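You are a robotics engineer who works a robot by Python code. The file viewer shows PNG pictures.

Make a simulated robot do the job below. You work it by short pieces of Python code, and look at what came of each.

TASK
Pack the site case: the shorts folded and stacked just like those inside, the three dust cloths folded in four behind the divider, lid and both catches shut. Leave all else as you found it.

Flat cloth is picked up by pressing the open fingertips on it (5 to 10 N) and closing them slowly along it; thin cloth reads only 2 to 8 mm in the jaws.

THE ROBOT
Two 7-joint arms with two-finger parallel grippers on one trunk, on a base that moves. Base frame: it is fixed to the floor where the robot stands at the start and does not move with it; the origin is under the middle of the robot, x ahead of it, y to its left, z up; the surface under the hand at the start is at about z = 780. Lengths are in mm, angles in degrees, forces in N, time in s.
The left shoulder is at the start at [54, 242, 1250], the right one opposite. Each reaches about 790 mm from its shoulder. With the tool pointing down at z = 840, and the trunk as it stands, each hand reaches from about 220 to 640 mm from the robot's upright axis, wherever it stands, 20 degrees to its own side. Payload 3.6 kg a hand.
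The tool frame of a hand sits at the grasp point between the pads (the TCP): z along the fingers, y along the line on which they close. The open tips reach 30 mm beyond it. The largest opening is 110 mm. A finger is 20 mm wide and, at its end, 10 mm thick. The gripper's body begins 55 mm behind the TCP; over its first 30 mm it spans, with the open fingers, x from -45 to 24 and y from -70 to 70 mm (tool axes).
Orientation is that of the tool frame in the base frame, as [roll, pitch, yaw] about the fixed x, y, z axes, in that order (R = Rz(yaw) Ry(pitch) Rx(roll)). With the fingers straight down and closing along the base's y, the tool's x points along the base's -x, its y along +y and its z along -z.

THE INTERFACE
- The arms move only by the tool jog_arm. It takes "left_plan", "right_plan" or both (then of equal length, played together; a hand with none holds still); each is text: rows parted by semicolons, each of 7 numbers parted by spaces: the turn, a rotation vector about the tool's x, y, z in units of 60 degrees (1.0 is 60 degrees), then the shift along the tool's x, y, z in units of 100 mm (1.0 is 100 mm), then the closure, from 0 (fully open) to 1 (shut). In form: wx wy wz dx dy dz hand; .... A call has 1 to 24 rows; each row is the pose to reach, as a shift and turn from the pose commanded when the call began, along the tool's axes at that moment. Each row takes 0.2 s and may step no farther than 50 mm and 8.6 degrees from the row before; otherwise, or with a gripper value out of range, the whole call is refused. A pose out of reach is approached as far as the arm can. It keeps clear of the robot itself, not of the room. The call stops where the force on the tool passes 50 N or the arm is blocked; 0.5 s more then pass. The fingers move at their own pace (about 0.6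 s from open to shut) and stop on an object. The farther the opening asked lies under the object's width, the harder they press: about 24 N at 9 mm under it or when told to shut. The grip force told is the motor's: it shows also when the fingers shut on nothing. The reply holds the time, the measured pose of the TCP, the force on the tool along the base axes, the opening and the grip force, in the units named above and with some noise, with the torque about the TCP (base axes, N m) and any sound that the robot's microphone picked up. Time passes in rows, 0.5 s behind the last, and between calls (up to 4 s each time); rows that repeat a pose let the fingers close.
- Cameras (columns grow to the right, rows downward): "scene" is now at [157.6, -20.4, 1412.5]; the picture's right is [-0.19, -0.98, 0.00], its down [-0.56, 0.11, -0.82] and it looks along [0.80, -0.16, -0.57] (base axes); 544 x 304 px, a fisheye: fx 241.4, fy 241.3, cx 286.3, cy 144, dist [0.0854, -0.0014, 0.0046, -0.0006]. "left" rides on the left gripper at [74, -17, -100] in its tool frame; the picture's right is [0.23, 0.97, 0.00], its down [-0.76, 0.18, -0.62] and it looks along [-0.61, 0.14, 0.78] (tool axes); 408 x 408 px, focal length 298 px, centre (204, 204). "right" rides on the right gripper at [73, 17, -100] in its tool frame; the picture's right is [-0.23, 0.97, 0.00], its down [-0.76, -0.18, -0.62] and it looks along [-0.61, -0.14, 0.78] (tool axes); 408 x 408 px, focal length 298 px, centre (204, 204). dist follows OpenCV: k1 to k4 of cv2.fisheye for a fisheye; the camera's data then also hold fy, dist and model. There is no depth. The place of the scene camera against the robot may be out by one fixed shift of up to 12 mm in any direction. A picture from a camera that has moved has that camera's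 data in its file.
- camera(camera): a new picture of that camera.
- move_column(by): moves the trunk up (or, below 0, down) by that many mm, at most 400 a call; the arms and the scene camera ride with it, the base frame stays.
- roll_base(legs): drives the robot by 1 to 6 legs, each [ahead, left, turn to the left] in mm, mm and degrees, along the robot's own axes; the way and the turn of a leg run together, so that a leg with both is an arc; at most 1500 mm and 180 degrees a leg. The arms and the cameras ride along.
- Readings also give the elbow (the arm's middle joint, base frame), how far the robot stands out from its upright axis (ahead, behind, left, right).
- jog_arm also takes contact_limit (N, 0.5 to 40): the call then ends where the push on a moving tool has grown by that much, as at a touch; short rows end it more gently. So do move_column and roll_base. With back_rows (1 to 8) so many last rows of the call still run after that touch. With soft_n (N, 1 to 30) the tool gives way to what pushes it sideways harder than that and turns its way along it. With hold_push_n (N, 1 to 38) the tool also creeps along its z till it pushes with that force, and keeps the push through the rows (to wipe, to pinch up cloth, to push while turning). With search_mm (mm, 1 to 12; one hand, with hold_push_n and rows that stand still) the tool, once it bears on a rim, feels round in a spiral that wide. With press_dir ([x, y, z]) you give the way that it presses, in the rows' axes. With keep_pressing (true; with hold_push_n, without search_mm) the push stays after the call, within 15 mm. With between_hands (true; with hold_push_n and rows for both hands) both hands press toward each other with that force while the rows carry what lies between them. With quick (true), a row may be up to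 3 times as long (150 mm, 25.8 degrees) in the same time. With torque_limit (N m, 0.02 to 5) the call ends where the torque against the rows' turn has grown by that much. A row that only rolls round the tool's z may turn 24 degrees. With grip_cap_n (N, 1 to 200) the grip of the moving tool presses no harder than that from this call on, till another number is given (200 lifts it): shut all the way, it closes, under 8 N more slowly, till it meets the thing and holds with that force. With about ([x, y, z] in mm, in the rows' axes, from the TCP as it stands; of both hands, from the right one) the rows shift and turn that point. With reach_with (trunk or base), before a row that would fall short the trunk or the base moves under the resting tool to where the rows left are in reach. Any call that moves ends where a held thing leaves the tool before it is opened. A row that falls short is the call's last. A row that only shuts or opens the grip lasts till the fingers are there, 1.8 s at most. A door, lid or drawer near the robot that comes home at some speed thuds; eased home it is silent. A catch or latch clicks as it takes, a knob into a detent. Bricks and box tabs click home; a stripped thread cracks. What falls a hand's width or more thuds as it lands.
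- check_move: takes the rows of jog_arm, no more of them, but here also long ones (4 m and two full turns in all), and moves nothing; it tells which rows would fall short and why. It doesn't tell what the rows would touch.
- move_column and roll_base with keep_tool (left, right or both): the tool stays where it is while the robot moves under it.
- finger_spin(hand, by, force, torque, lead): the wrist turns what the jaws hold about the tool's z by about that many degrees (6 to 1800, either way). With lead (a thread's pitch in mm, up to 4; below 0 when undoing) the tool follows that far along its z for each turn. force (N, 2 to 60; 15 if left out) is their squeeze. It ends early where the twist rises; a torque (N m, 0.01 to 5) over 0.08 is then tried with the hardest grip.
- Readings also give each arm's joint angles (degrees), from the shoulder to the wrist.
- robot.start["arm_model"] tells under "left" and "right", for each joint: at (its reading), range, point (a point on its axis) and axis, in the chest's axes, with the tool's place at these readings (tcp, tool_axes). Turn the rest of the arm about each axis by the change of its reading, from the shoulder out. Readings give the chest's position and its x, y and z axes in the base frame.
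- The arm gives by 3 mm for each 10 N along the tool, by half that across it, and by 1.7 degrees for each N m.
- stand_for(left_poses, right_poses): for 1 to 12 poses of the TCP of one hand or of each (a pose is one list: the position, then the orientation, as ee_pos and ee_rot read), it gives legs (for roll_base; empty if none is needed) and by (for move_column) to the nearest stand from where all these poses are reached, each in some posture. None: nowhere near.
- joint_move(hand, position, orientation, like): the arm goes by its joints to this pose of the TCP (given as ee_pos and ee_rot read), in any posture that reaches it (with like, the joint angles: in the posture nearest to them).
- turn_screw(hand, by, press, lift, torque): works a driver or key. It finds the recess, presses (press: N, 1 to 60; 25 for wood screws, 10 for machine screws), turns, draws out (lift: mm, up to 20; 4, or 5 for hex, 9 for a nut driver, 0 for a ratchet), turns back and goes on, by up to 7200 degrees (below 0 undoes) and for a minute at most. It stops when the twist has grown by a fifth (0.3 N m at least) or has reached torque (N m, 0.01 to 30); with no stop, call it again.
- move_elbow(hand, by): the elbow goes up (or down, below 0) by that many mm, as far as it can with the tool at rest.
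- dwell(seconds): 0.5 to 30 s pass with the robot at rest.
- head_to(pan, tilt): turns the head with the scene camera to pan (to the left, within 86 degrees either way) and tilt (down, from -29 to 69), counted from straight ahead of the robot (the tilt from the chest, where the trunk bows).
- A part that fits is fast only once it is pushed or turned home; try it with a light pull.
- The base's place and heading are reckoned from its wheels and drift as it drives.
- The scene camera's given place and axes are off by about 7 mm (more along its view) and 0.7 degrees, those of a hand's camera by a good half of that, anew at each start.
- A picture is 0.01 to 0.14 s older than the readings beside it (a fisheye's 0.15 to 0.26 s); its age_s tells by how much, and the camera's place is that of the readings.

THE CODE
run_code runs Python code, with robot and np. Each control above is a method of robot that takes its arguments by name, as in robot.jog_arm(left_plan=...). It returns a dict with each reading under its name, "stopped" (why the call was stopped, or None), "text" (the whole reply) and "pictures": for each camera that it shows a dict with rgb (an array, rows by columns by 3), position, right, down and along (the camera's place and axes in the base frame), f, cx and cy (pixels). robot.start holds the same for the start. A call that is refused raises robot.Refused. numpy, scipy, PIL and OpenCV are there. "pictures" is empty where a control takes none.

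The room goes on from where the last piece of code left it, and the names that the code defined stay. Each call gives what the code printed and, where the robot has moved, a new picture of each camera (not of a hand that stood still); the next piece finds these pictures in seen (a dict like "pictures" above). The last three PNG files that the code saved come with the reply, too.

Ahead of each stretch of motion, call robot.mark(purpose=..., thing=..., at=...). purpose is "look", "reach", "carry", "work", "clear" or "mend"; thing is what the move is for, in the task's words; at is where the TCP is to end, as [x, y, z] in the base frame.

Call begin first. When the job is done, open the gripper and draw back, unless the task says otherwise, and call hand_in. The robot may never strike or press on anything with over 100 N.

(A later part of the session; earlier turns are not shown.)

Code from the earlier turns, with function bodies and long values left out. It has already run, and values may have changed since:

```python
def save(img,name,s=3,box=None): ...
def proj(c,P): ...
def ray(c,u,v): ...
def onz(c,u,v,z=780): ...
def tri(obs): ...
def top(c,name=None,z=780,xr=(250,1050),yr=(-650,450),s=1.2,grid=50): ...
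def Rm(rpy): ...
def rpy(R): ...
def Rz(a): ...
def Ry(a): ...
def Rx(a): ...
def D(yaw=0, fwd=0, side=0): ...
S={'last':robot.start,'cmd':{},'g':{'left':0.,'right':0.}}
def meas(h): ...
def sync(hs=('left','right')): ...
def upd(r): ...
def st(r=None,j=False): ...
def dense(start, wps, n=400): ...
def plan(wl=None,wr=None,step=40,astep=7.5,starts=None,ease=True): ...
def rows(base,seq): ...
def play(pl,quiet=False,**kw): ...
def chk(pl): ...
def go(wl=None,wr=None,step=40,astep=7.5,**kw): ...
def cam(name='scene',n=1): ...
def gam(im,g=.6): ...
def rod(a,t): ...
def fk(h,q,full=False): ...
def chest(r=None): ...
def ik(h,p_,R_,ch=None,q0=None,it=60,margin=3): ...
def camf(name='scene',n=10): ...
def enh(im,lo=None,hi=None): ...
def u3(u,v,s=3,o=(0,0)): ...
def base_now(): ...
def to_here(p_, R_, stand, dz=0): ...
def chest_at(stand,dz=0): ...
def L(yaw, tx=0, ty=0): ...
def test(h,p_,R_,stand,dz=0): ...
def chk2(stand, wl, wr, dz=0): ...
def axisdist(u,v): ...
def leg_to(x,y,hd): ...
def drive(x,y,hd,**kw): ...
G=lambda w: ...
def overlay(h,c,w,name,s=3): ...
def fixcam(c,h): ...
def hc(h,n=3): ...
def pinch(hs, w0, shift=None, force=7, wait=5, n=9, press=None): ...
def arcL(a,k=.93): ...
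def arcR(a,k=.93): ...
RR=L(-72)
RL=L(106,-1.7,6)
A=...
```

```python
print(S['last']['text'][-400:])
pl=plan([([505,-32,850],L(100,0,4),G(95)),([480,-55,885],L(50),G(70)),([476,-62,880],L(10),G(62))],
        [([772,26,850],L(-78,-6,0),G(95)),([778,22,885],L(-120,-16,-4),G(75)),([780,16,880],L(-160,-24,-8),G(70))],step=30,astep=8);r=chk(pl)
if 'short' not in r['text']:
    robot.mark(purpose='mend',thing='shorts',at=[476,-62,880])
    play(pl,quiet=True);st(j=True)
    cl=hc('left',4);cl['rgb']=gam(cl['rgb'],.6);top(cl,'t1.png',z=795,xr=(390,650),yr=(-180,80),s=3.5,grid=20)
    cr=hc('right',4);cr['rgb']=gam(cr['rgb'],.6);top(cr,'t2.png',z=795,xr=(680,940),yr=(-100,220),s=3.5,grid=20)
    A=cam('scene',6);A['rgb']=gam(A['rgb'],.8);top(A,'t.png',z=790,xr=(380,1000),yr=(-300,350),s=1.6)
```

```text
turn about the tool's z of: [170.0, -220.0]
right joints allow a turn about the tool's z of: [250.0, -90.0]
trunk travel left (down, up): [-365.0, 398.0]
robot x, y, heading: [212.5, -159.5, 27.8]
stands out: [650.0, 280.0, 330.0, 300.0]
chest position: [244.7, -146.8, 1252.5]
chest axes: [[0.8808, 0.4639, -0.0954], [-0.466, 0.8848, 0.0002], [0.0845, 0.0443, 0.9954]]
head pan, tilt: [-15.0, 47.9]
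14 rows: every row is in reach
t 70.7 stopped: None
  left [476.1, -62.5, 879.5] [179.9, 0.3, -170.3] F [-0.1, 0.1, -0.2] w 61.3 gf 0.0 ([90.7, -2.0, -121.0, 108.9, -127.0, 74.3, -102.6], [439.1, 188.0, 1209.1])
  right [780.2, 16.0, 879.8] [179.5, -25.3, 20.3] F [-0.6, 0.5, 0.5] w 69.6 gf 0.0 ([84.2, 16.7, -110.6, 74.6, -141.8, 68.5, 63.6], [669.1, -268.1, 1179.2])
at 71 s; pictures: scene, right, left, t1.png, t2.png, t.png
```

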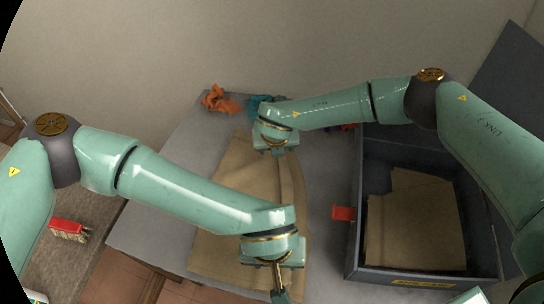

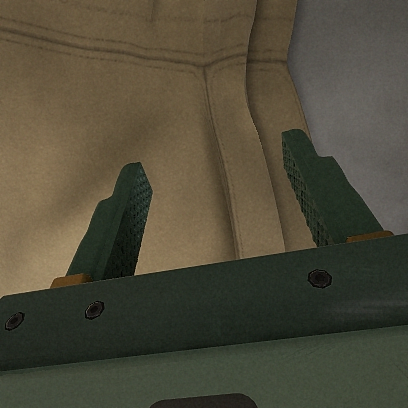

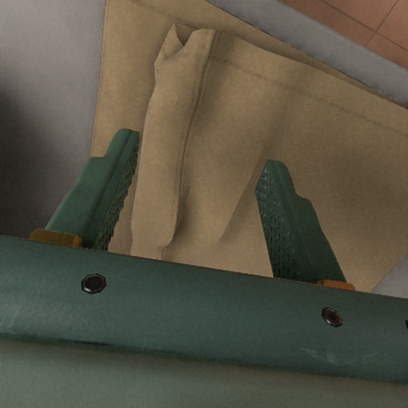

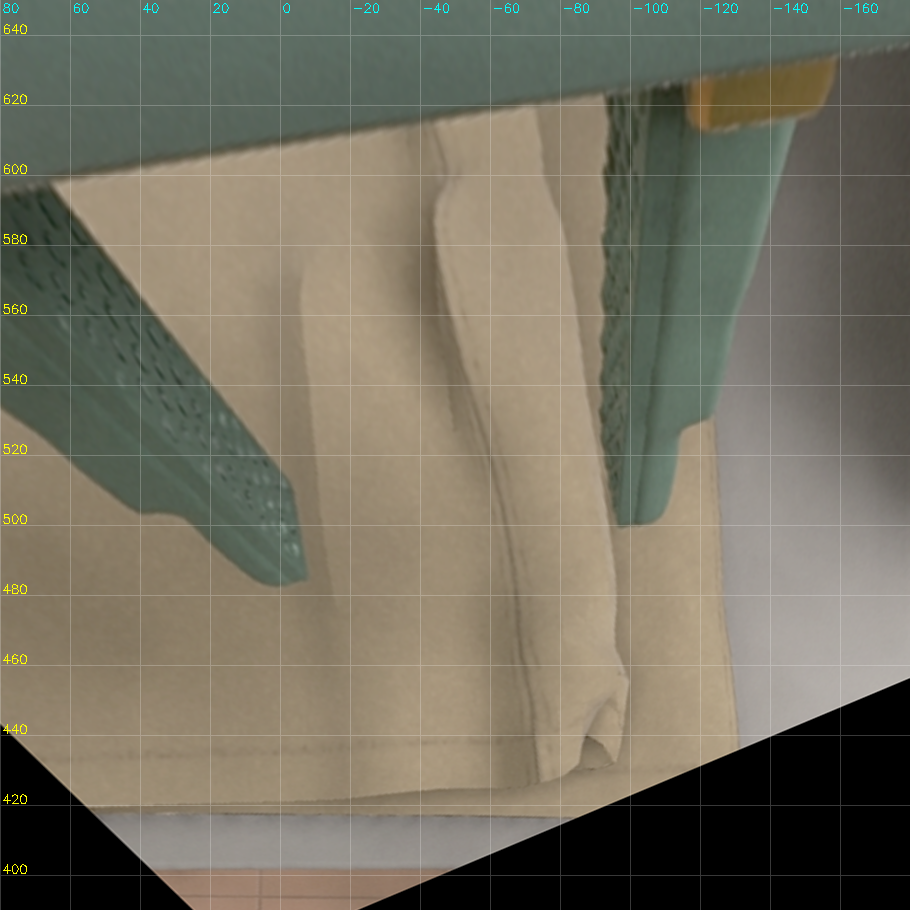

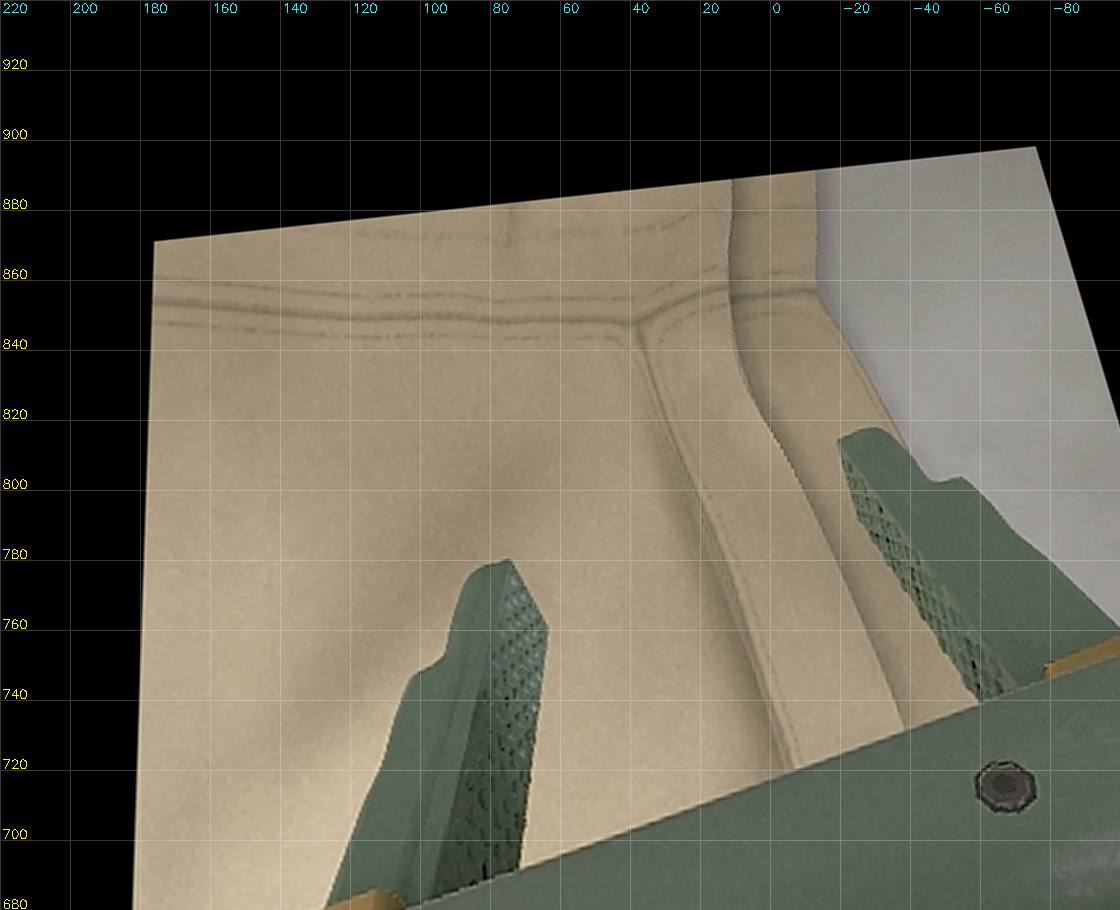

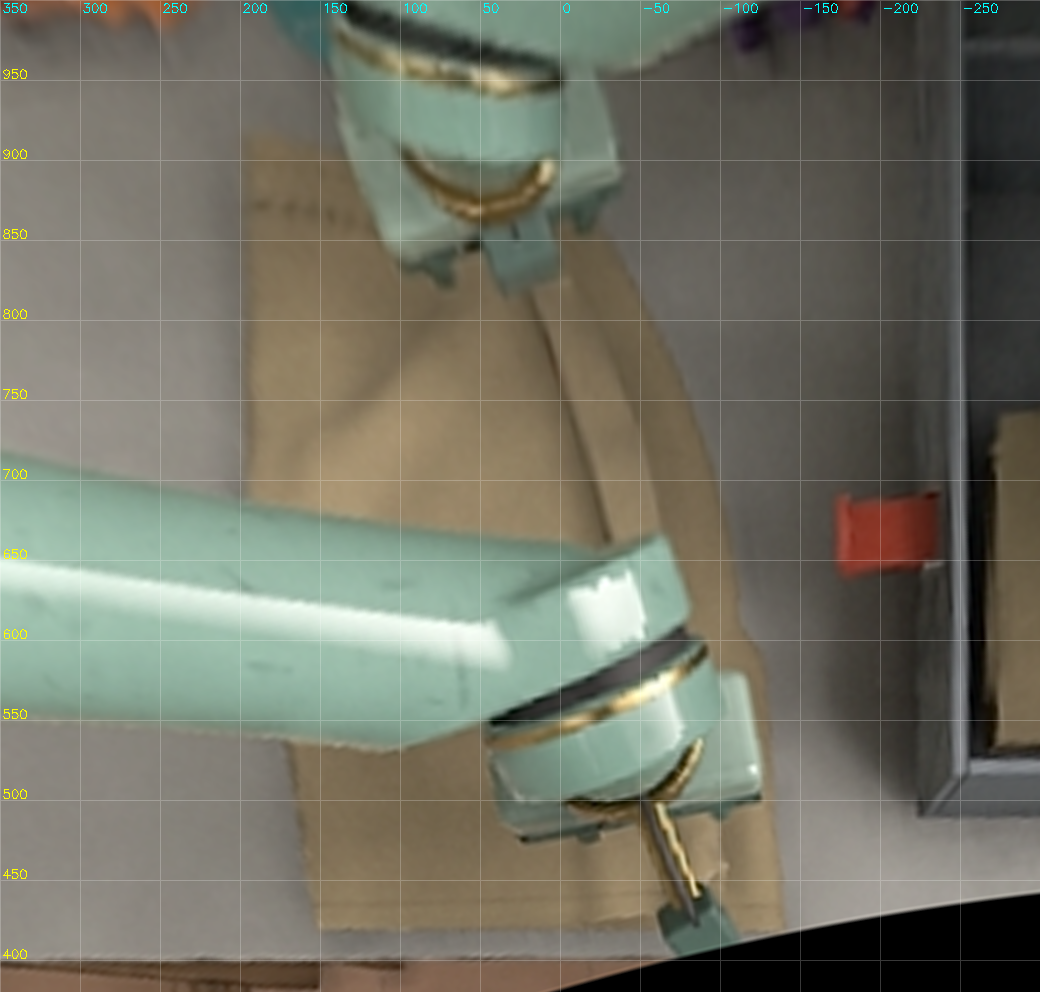

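```python
RL=L(10);RR=L(-160,-24,-8)
robot.mark(purpose='mend',thing='shorts',at=[480,-70,819])
go([([480,-70,845],RL,G(66)),([480,-70,819],RL,G(66))],[([822,30,850],RR,G(66)),([826,31,824],RR,G(66))],step=[25,14],quiet=True)
if not S['bad']:
    play({h:[(*S['cmd'][h],G(66*(1-(i+1)/7))) for i in range(7)]+[(*S['cmd'][h],1.)] for h in ('left','right')})
    go([([480,-66,872],RL)],[([826,33,876],RR)],step=18)
    save(gam(cam('left',2)['rgb'],.6),'l.png',2);save(gam(cam('right',2)['rgb'],.6),'r.png',2)
    A=cam('scene',6);A['rgb']=gam(A['rgb'],.8);save(A['rgb'],'a.png',6,(170,100,380,304))
```

```text
t 75.6 stopped: None
  left [479.8, -70.1, 818.8] [179.7, 0.0, -170.3] F [-0.2, 0.1, 0.0] w 9.4 gf 23.8 
  right [825.5, 30.7, 823.8] [179.4, -25.5, 20.4] F [-0.1, 0.3, 0.2] w 3.0 gf 17.9 
t 76.9 stopped: None
  left [480.0, -67.0, 871.0] [179.7, 0.0, -170.3] F [0.3, 0.2, -0.8] w 9.4 gf 24.2 
  right [826.3, 33.1, 875.7] [179.4, -25.5, 20.4] F [-0.9, 0.1, -0.2] w 2.9 gf 18.0
at 77 s; pictures: scene, right, left, l.png, r.png, a.png
```

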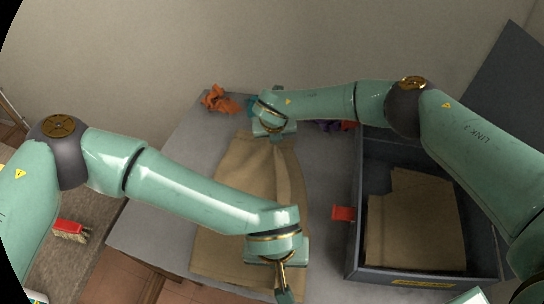

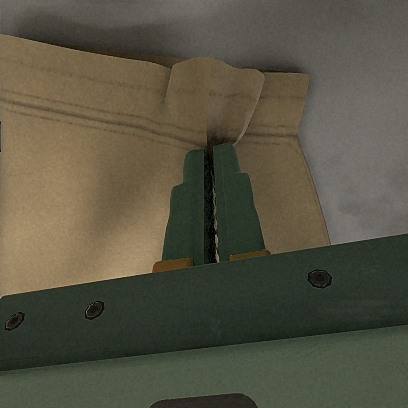

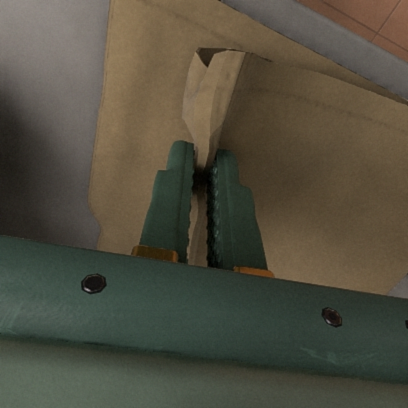

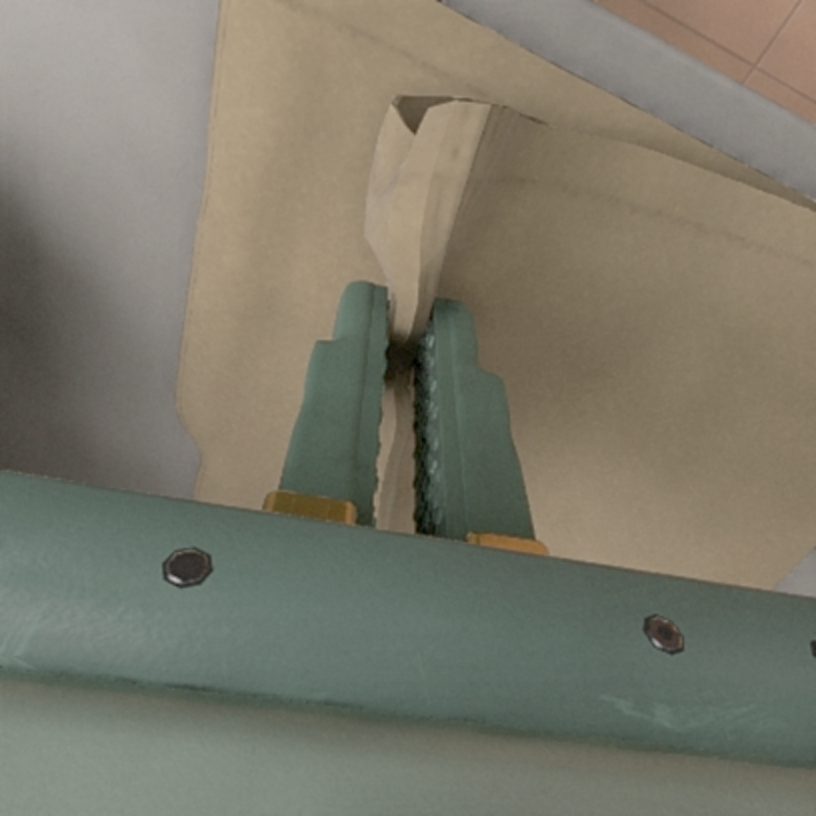

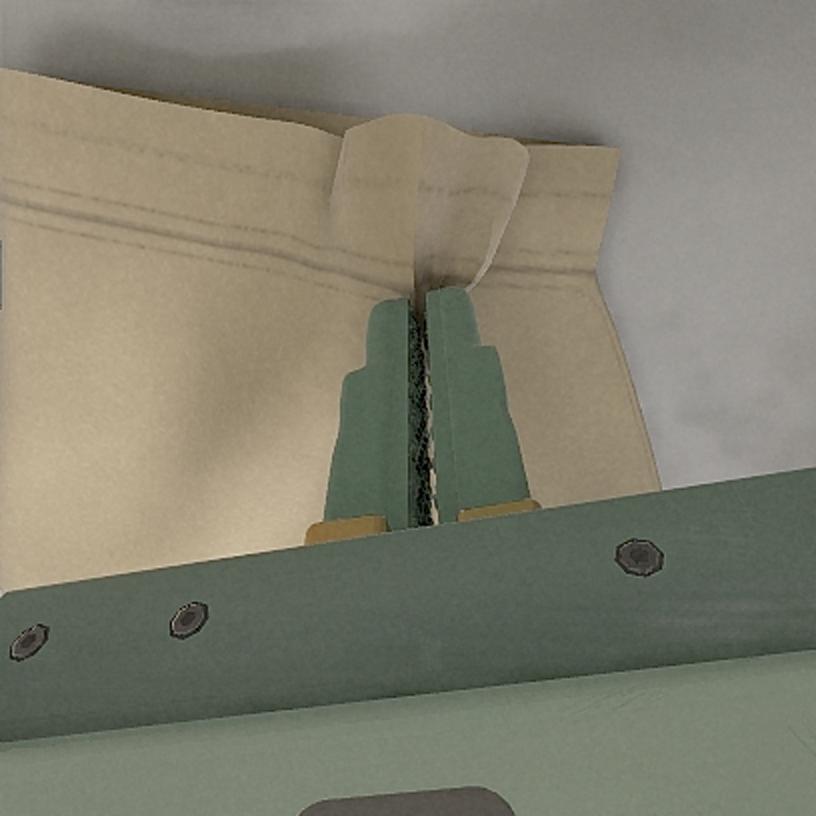

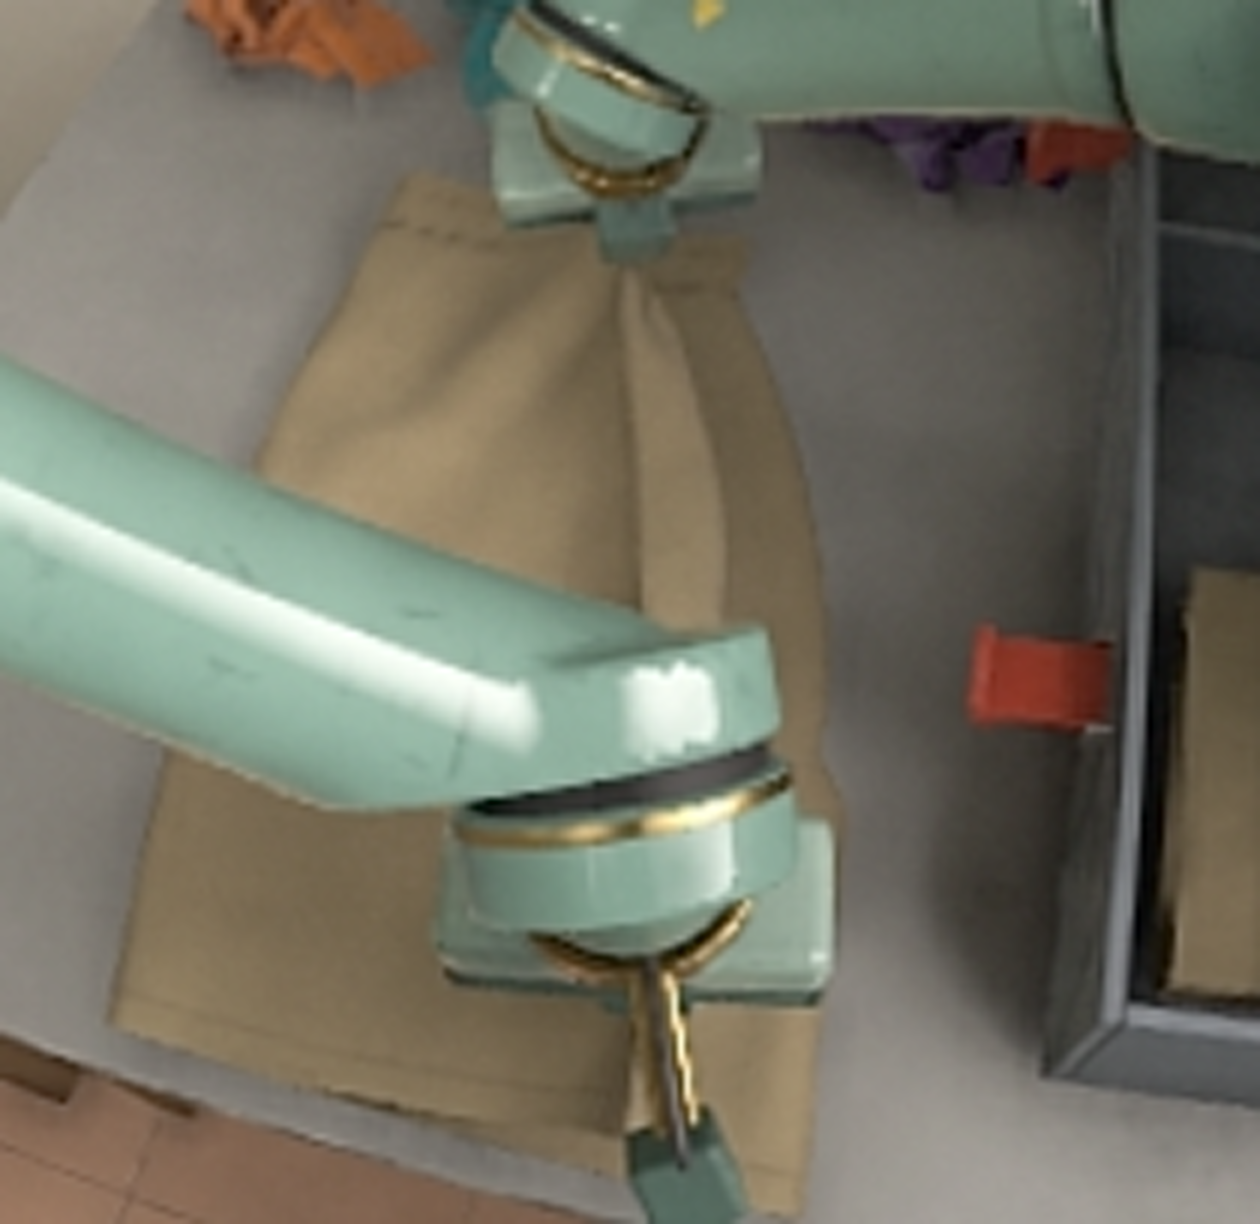

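```python
robot.mark(purpose='mend',thing='shorts',at=[480,-50,960])
pl=plan([([480,-45,955],L(8,3,-18))],[([822,72,995],L(-165,-24,-25))],step=25);r=chk(pl)
if 'short' not in r['text']:
    play(pl)
    save(gam(cam('left',2)['rgb'],.6),'l.png',2);save(gam(cam('right',2)['rgb'],.6),'r.png',2)
    A=cam('scene',6);A['rgb']=gam(A['rgb'],.8);save(A['rgb'],'a.png',5,(170,80,380,304))
```

```text
7 rows: every row is in reach
t 78.8 stopped: None
  left [479.2, -46.5, 954.3] [161.4, -0.1, -171.9] F [0.2, 0.3, -0.4] w 9.5 gf 23.7 
  right [822.6, 72.5, 994.7] [-160.6, -29.0, 10.2] F [-1.0, 0.3, -0.5] w 3.0 gf 17.7
at 80 s; pictures: scene, right, left, l.png, r.png, a.png
```

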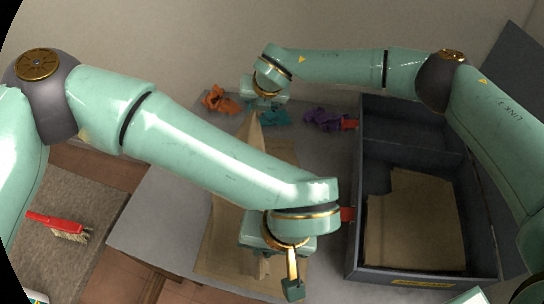

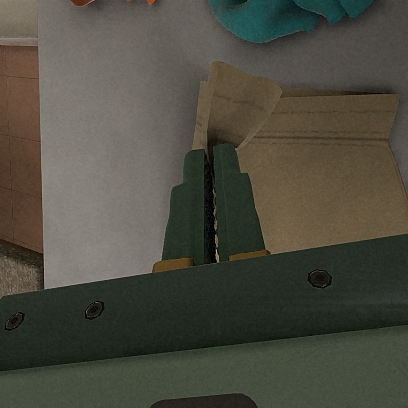

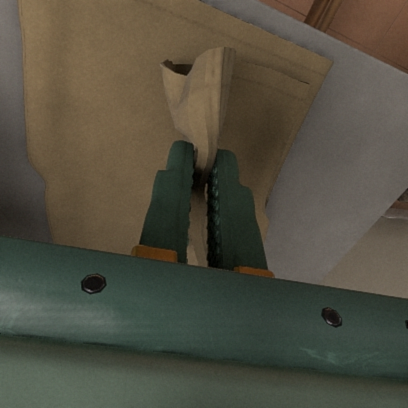

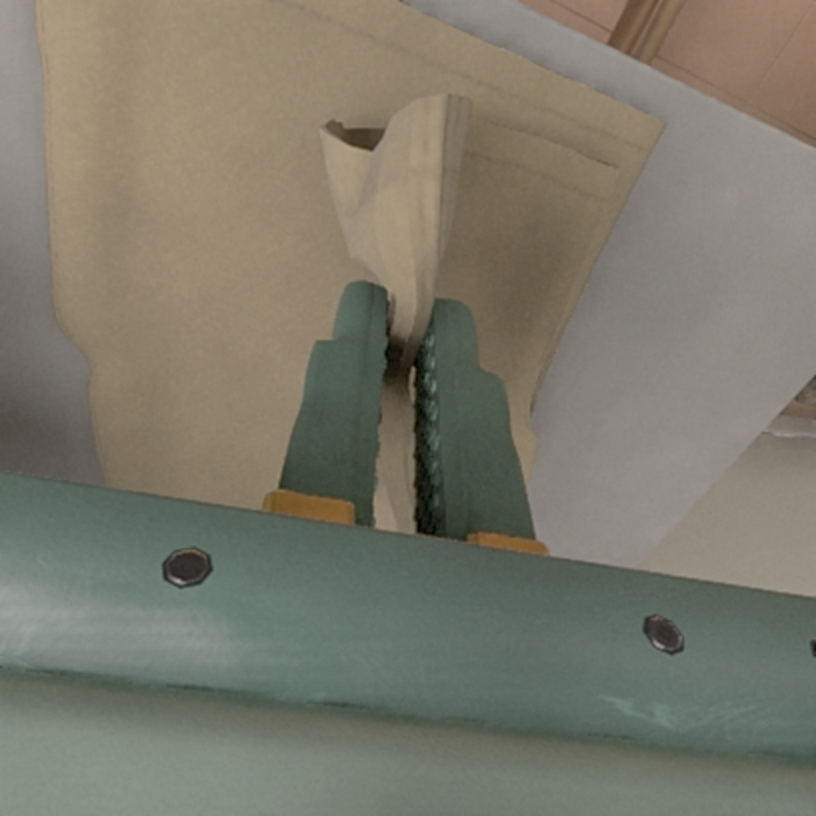

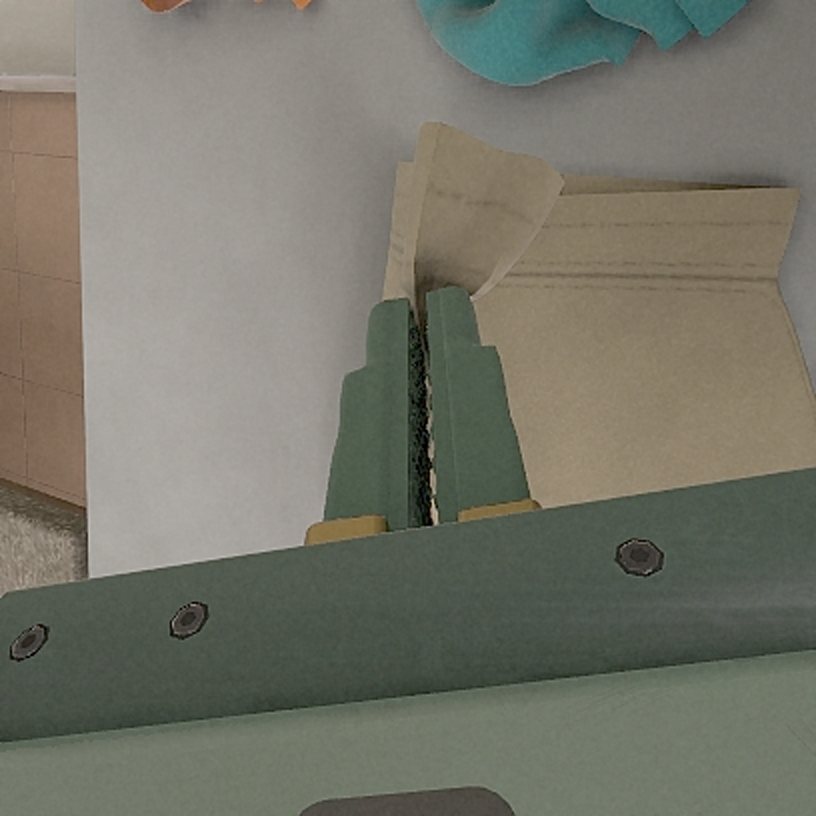

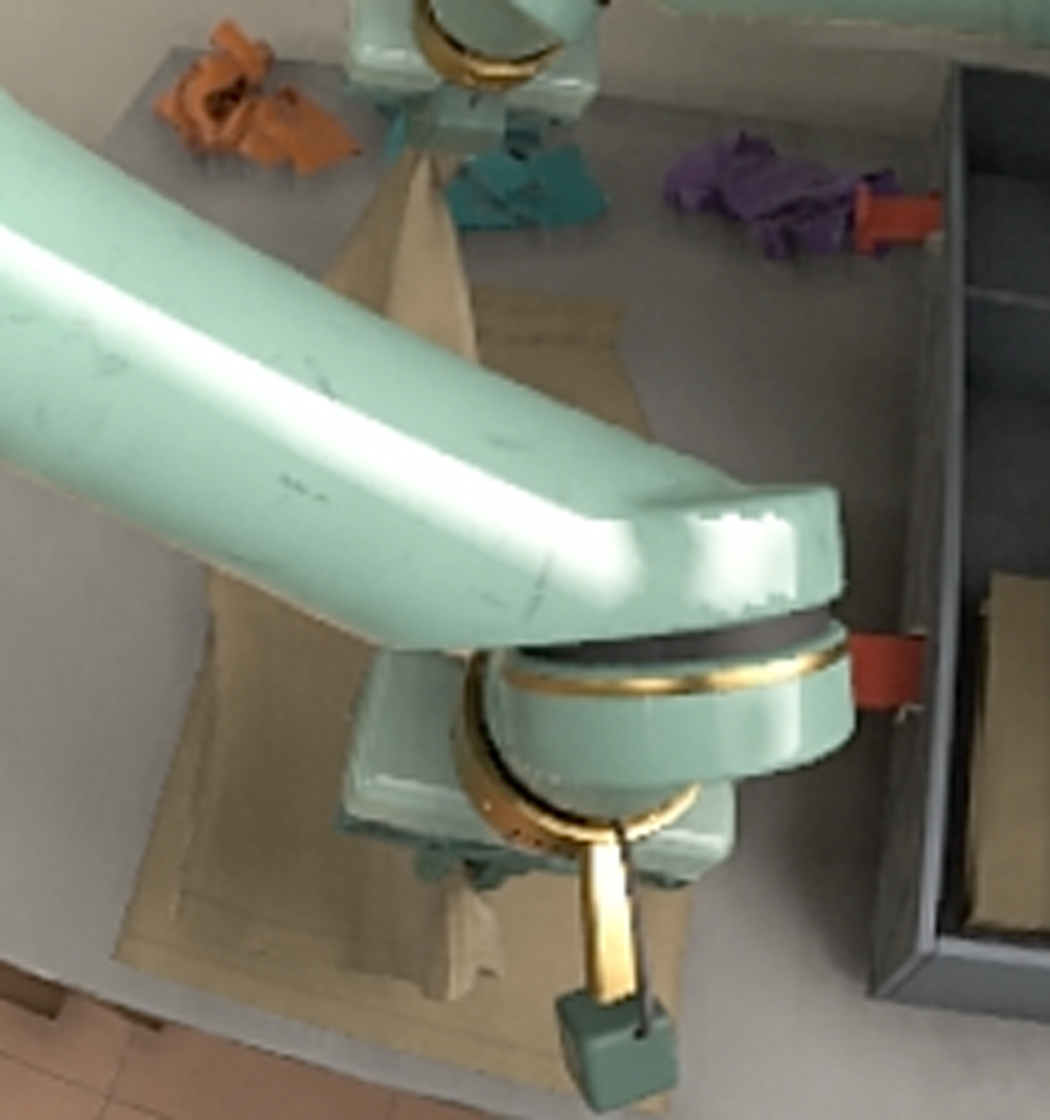

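```python
cl=hc('left',4);cl['rgb']=gam(cl['rgb'],.6);top(cl,'t1.png',z=786,xr=(390,750),yr=(-180,240),s=2.5,grid=20)
cr=hc('right',4);cr['rgb']=gam(cr['rgb'],.6);top(cr,'t2.png',z=786,xr=(680,960),yr=(-100,280),s=2.8,grid=20)
top(A,'t.png',z=786,xr=(380,1000),yr=(-300,350),s=1.6)
```

```text
at 80 s; pictures: t1.png, t2.png, t.png
```

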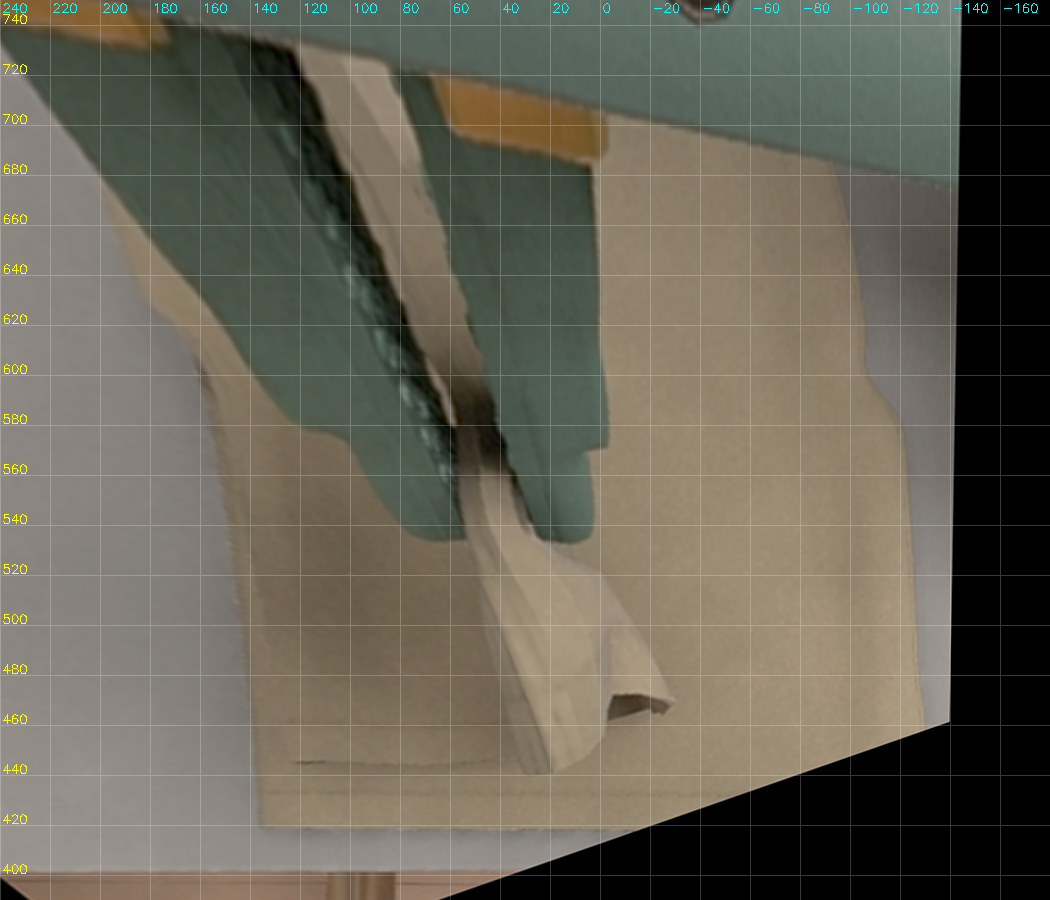

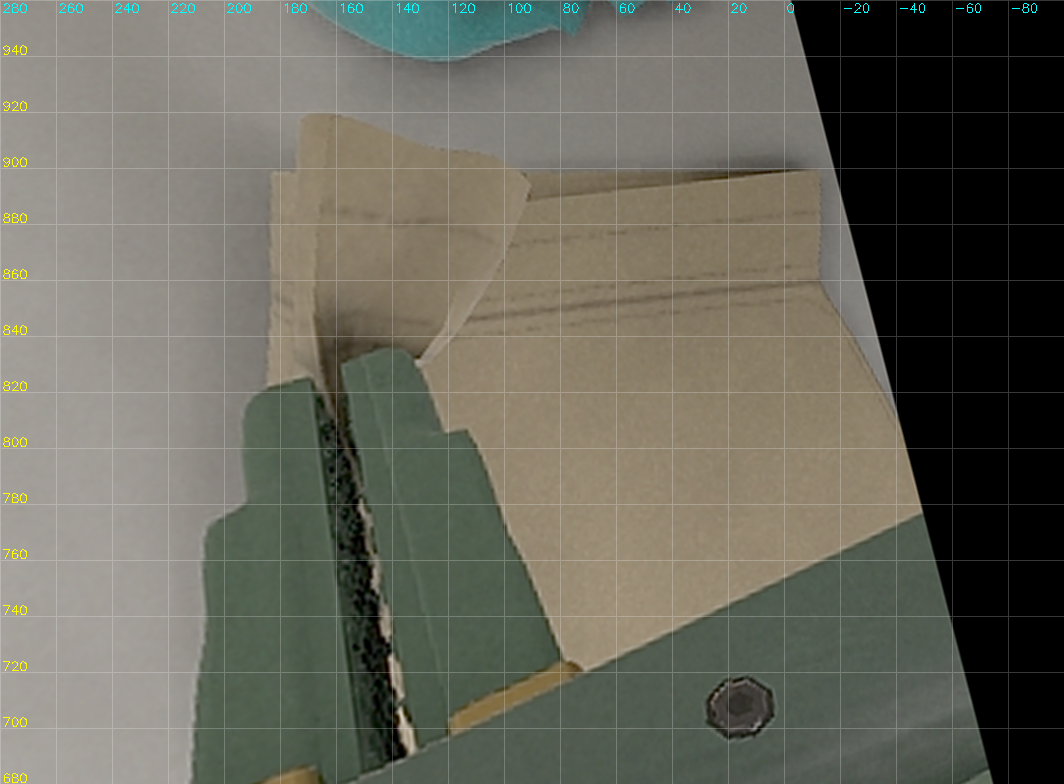

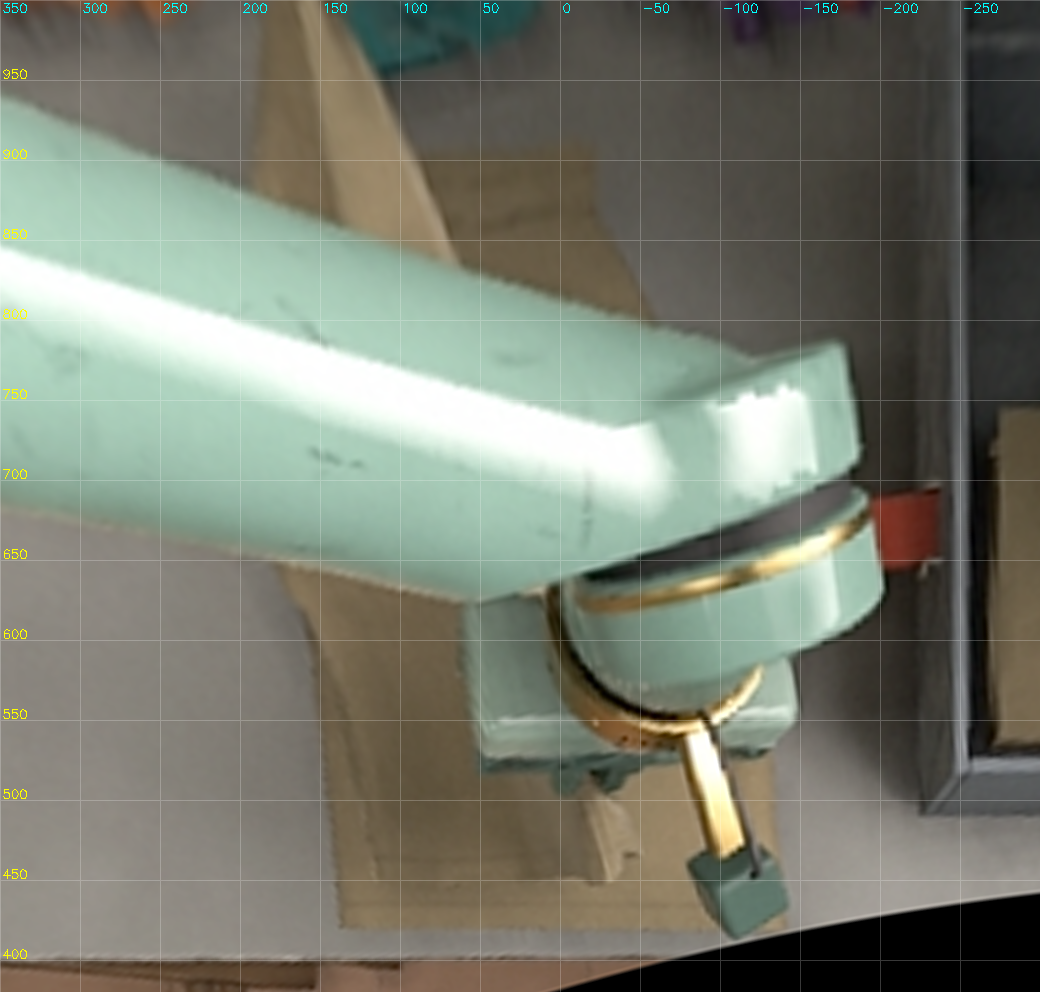

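```python
robot.mark(purpose='mend',thing='shorts',at=[470,-35,915])
go([([470,-15,952],L(8,3,-18)),([468,-30,912],L(8,3,-20))],[([822,45,935],L(-167,-24,-30)),([822,15,885],L(-168,-24,-34))],step=20)
cl=hc('left',4);cl['rgb']=gam(cl['rgb'],.6);top(cl,'t1.png',z=786,xr=(390,750),yr=(-180,240),s=2.5,grid=20)
A=cam('scene',6);A['rgb']=gam(A['rgb'],.8);top(A,'t.png',z=786,xr=(380,1000),yr=(-300,350),s=1.6)
```

```text
t 81.5 stopped: None
  left [467.8, -31.4, 911.6] [159.2, -0.2, -172.0] F [0.1, 0.1, -0.7] w 9.5 gf 24.3 
  right [822.4, 14.9, 883.9] [-149.0, -29.2, 3.7] F [-0.7, 0.2, 0.4] w 3.0 gf 18.0
at 82 s; pictures: scene, right, left, t1.png, t.png
```

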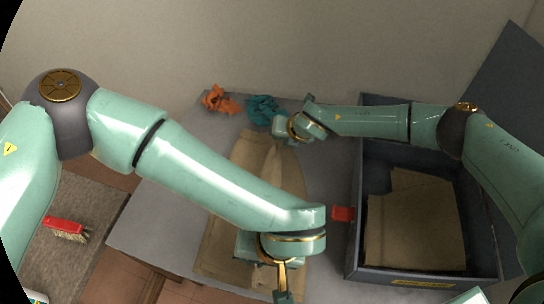

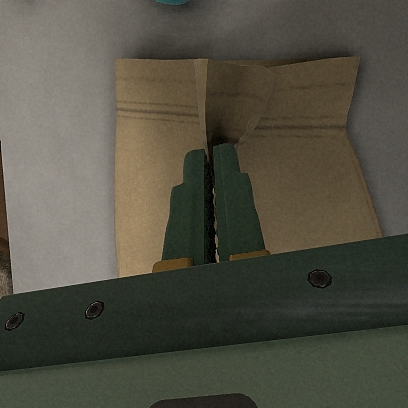

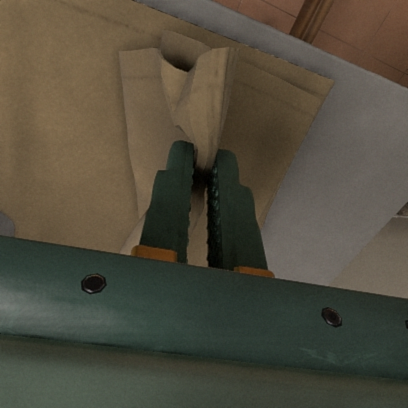

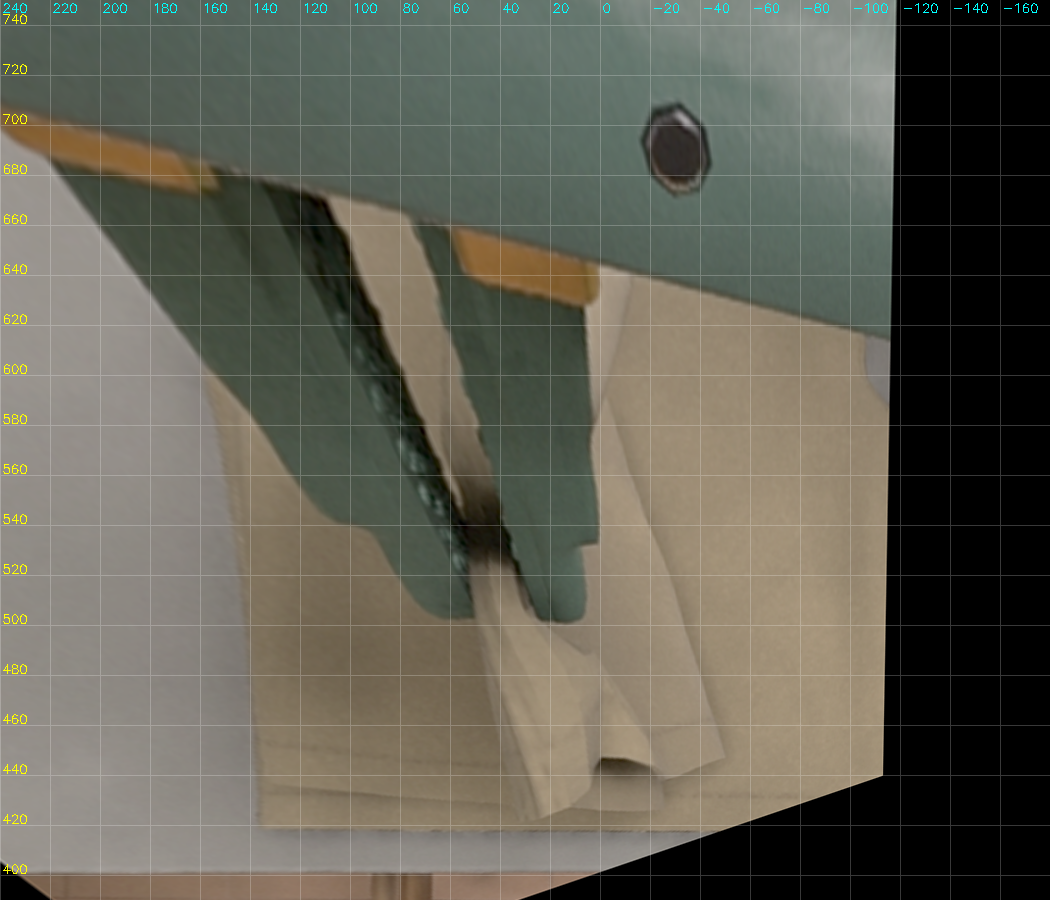

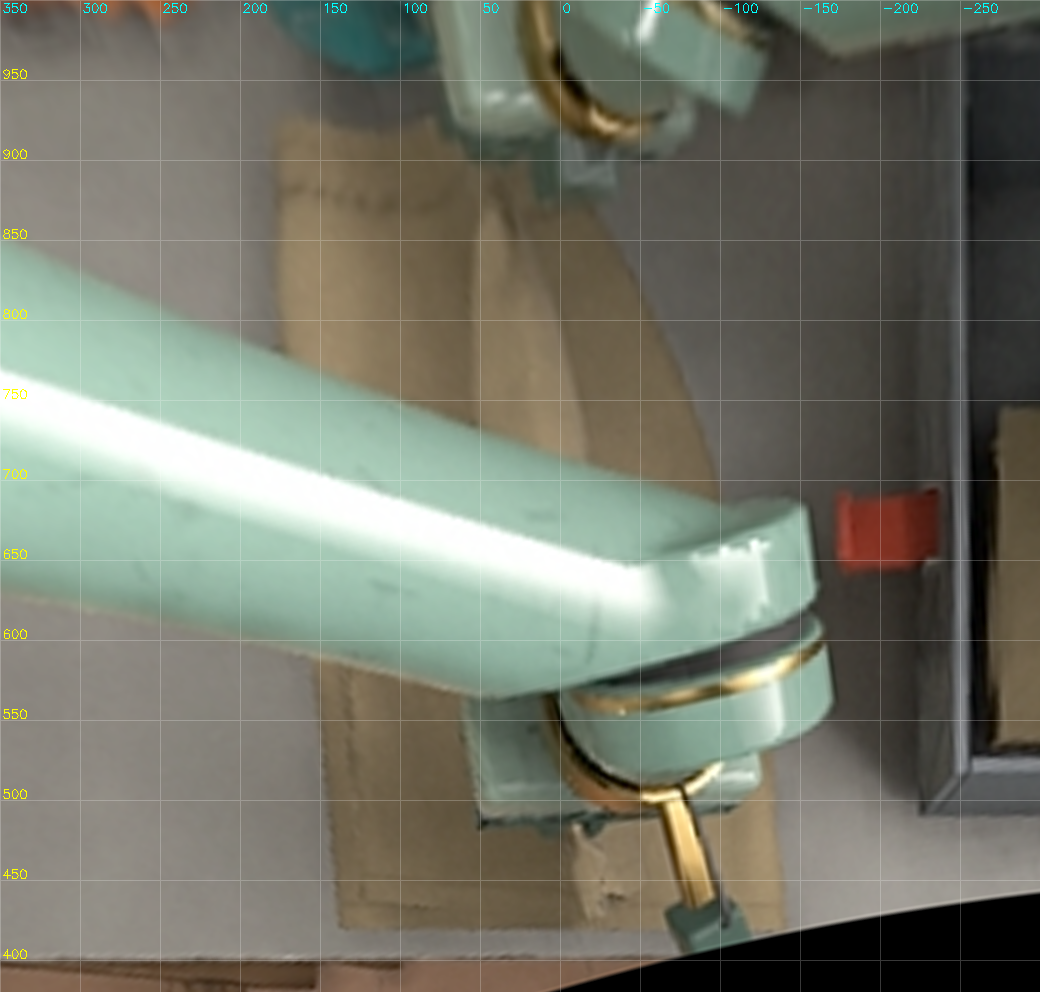

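```python
RL=L(8,3,-26);RR=L(-170,-22,-40)
pl=plan([([469,-85,885],L(8,3,-24)),([471,-112,838],RL)],[([822,-14,862],L(-169,-23,-38)),([823,-34,834],RR)],step=18);r=chk(pl)
if 'short' not in r['text']:
    robot.mark(purpose='mend',thing='shorts',at=[471,-112,838])
    play(pl,contact_limit=6)
    save(gam(cam('left',2)['rgb'],.6),'l.png',2);save(gam(cam('right',2)['rgb'],.6),'r.png',2)
    A=cam('scene',6);A['rgb']=gam(A['rgb'],.8);top(A,'t.png',z=786,xr=(380,1000),yr=(-300,350),s=1.6)
```

```text
8 rows: every row is in reach
t 86.9 stopped: None
  left [470.9, -112.4, 837.1] [153.7, 0.7, -172.3] F [0.1, -0.1, 0.0] w 9.5 gf 24.1 
  right [823.3, -34.2, 834.0] [-141.4, -26.8, 0.5] F [0.1, 0.1, 0.6] w 2.9 gf 17.4
at 87 s; pictures: scene, right, left, l.png, r.png, t.png
```

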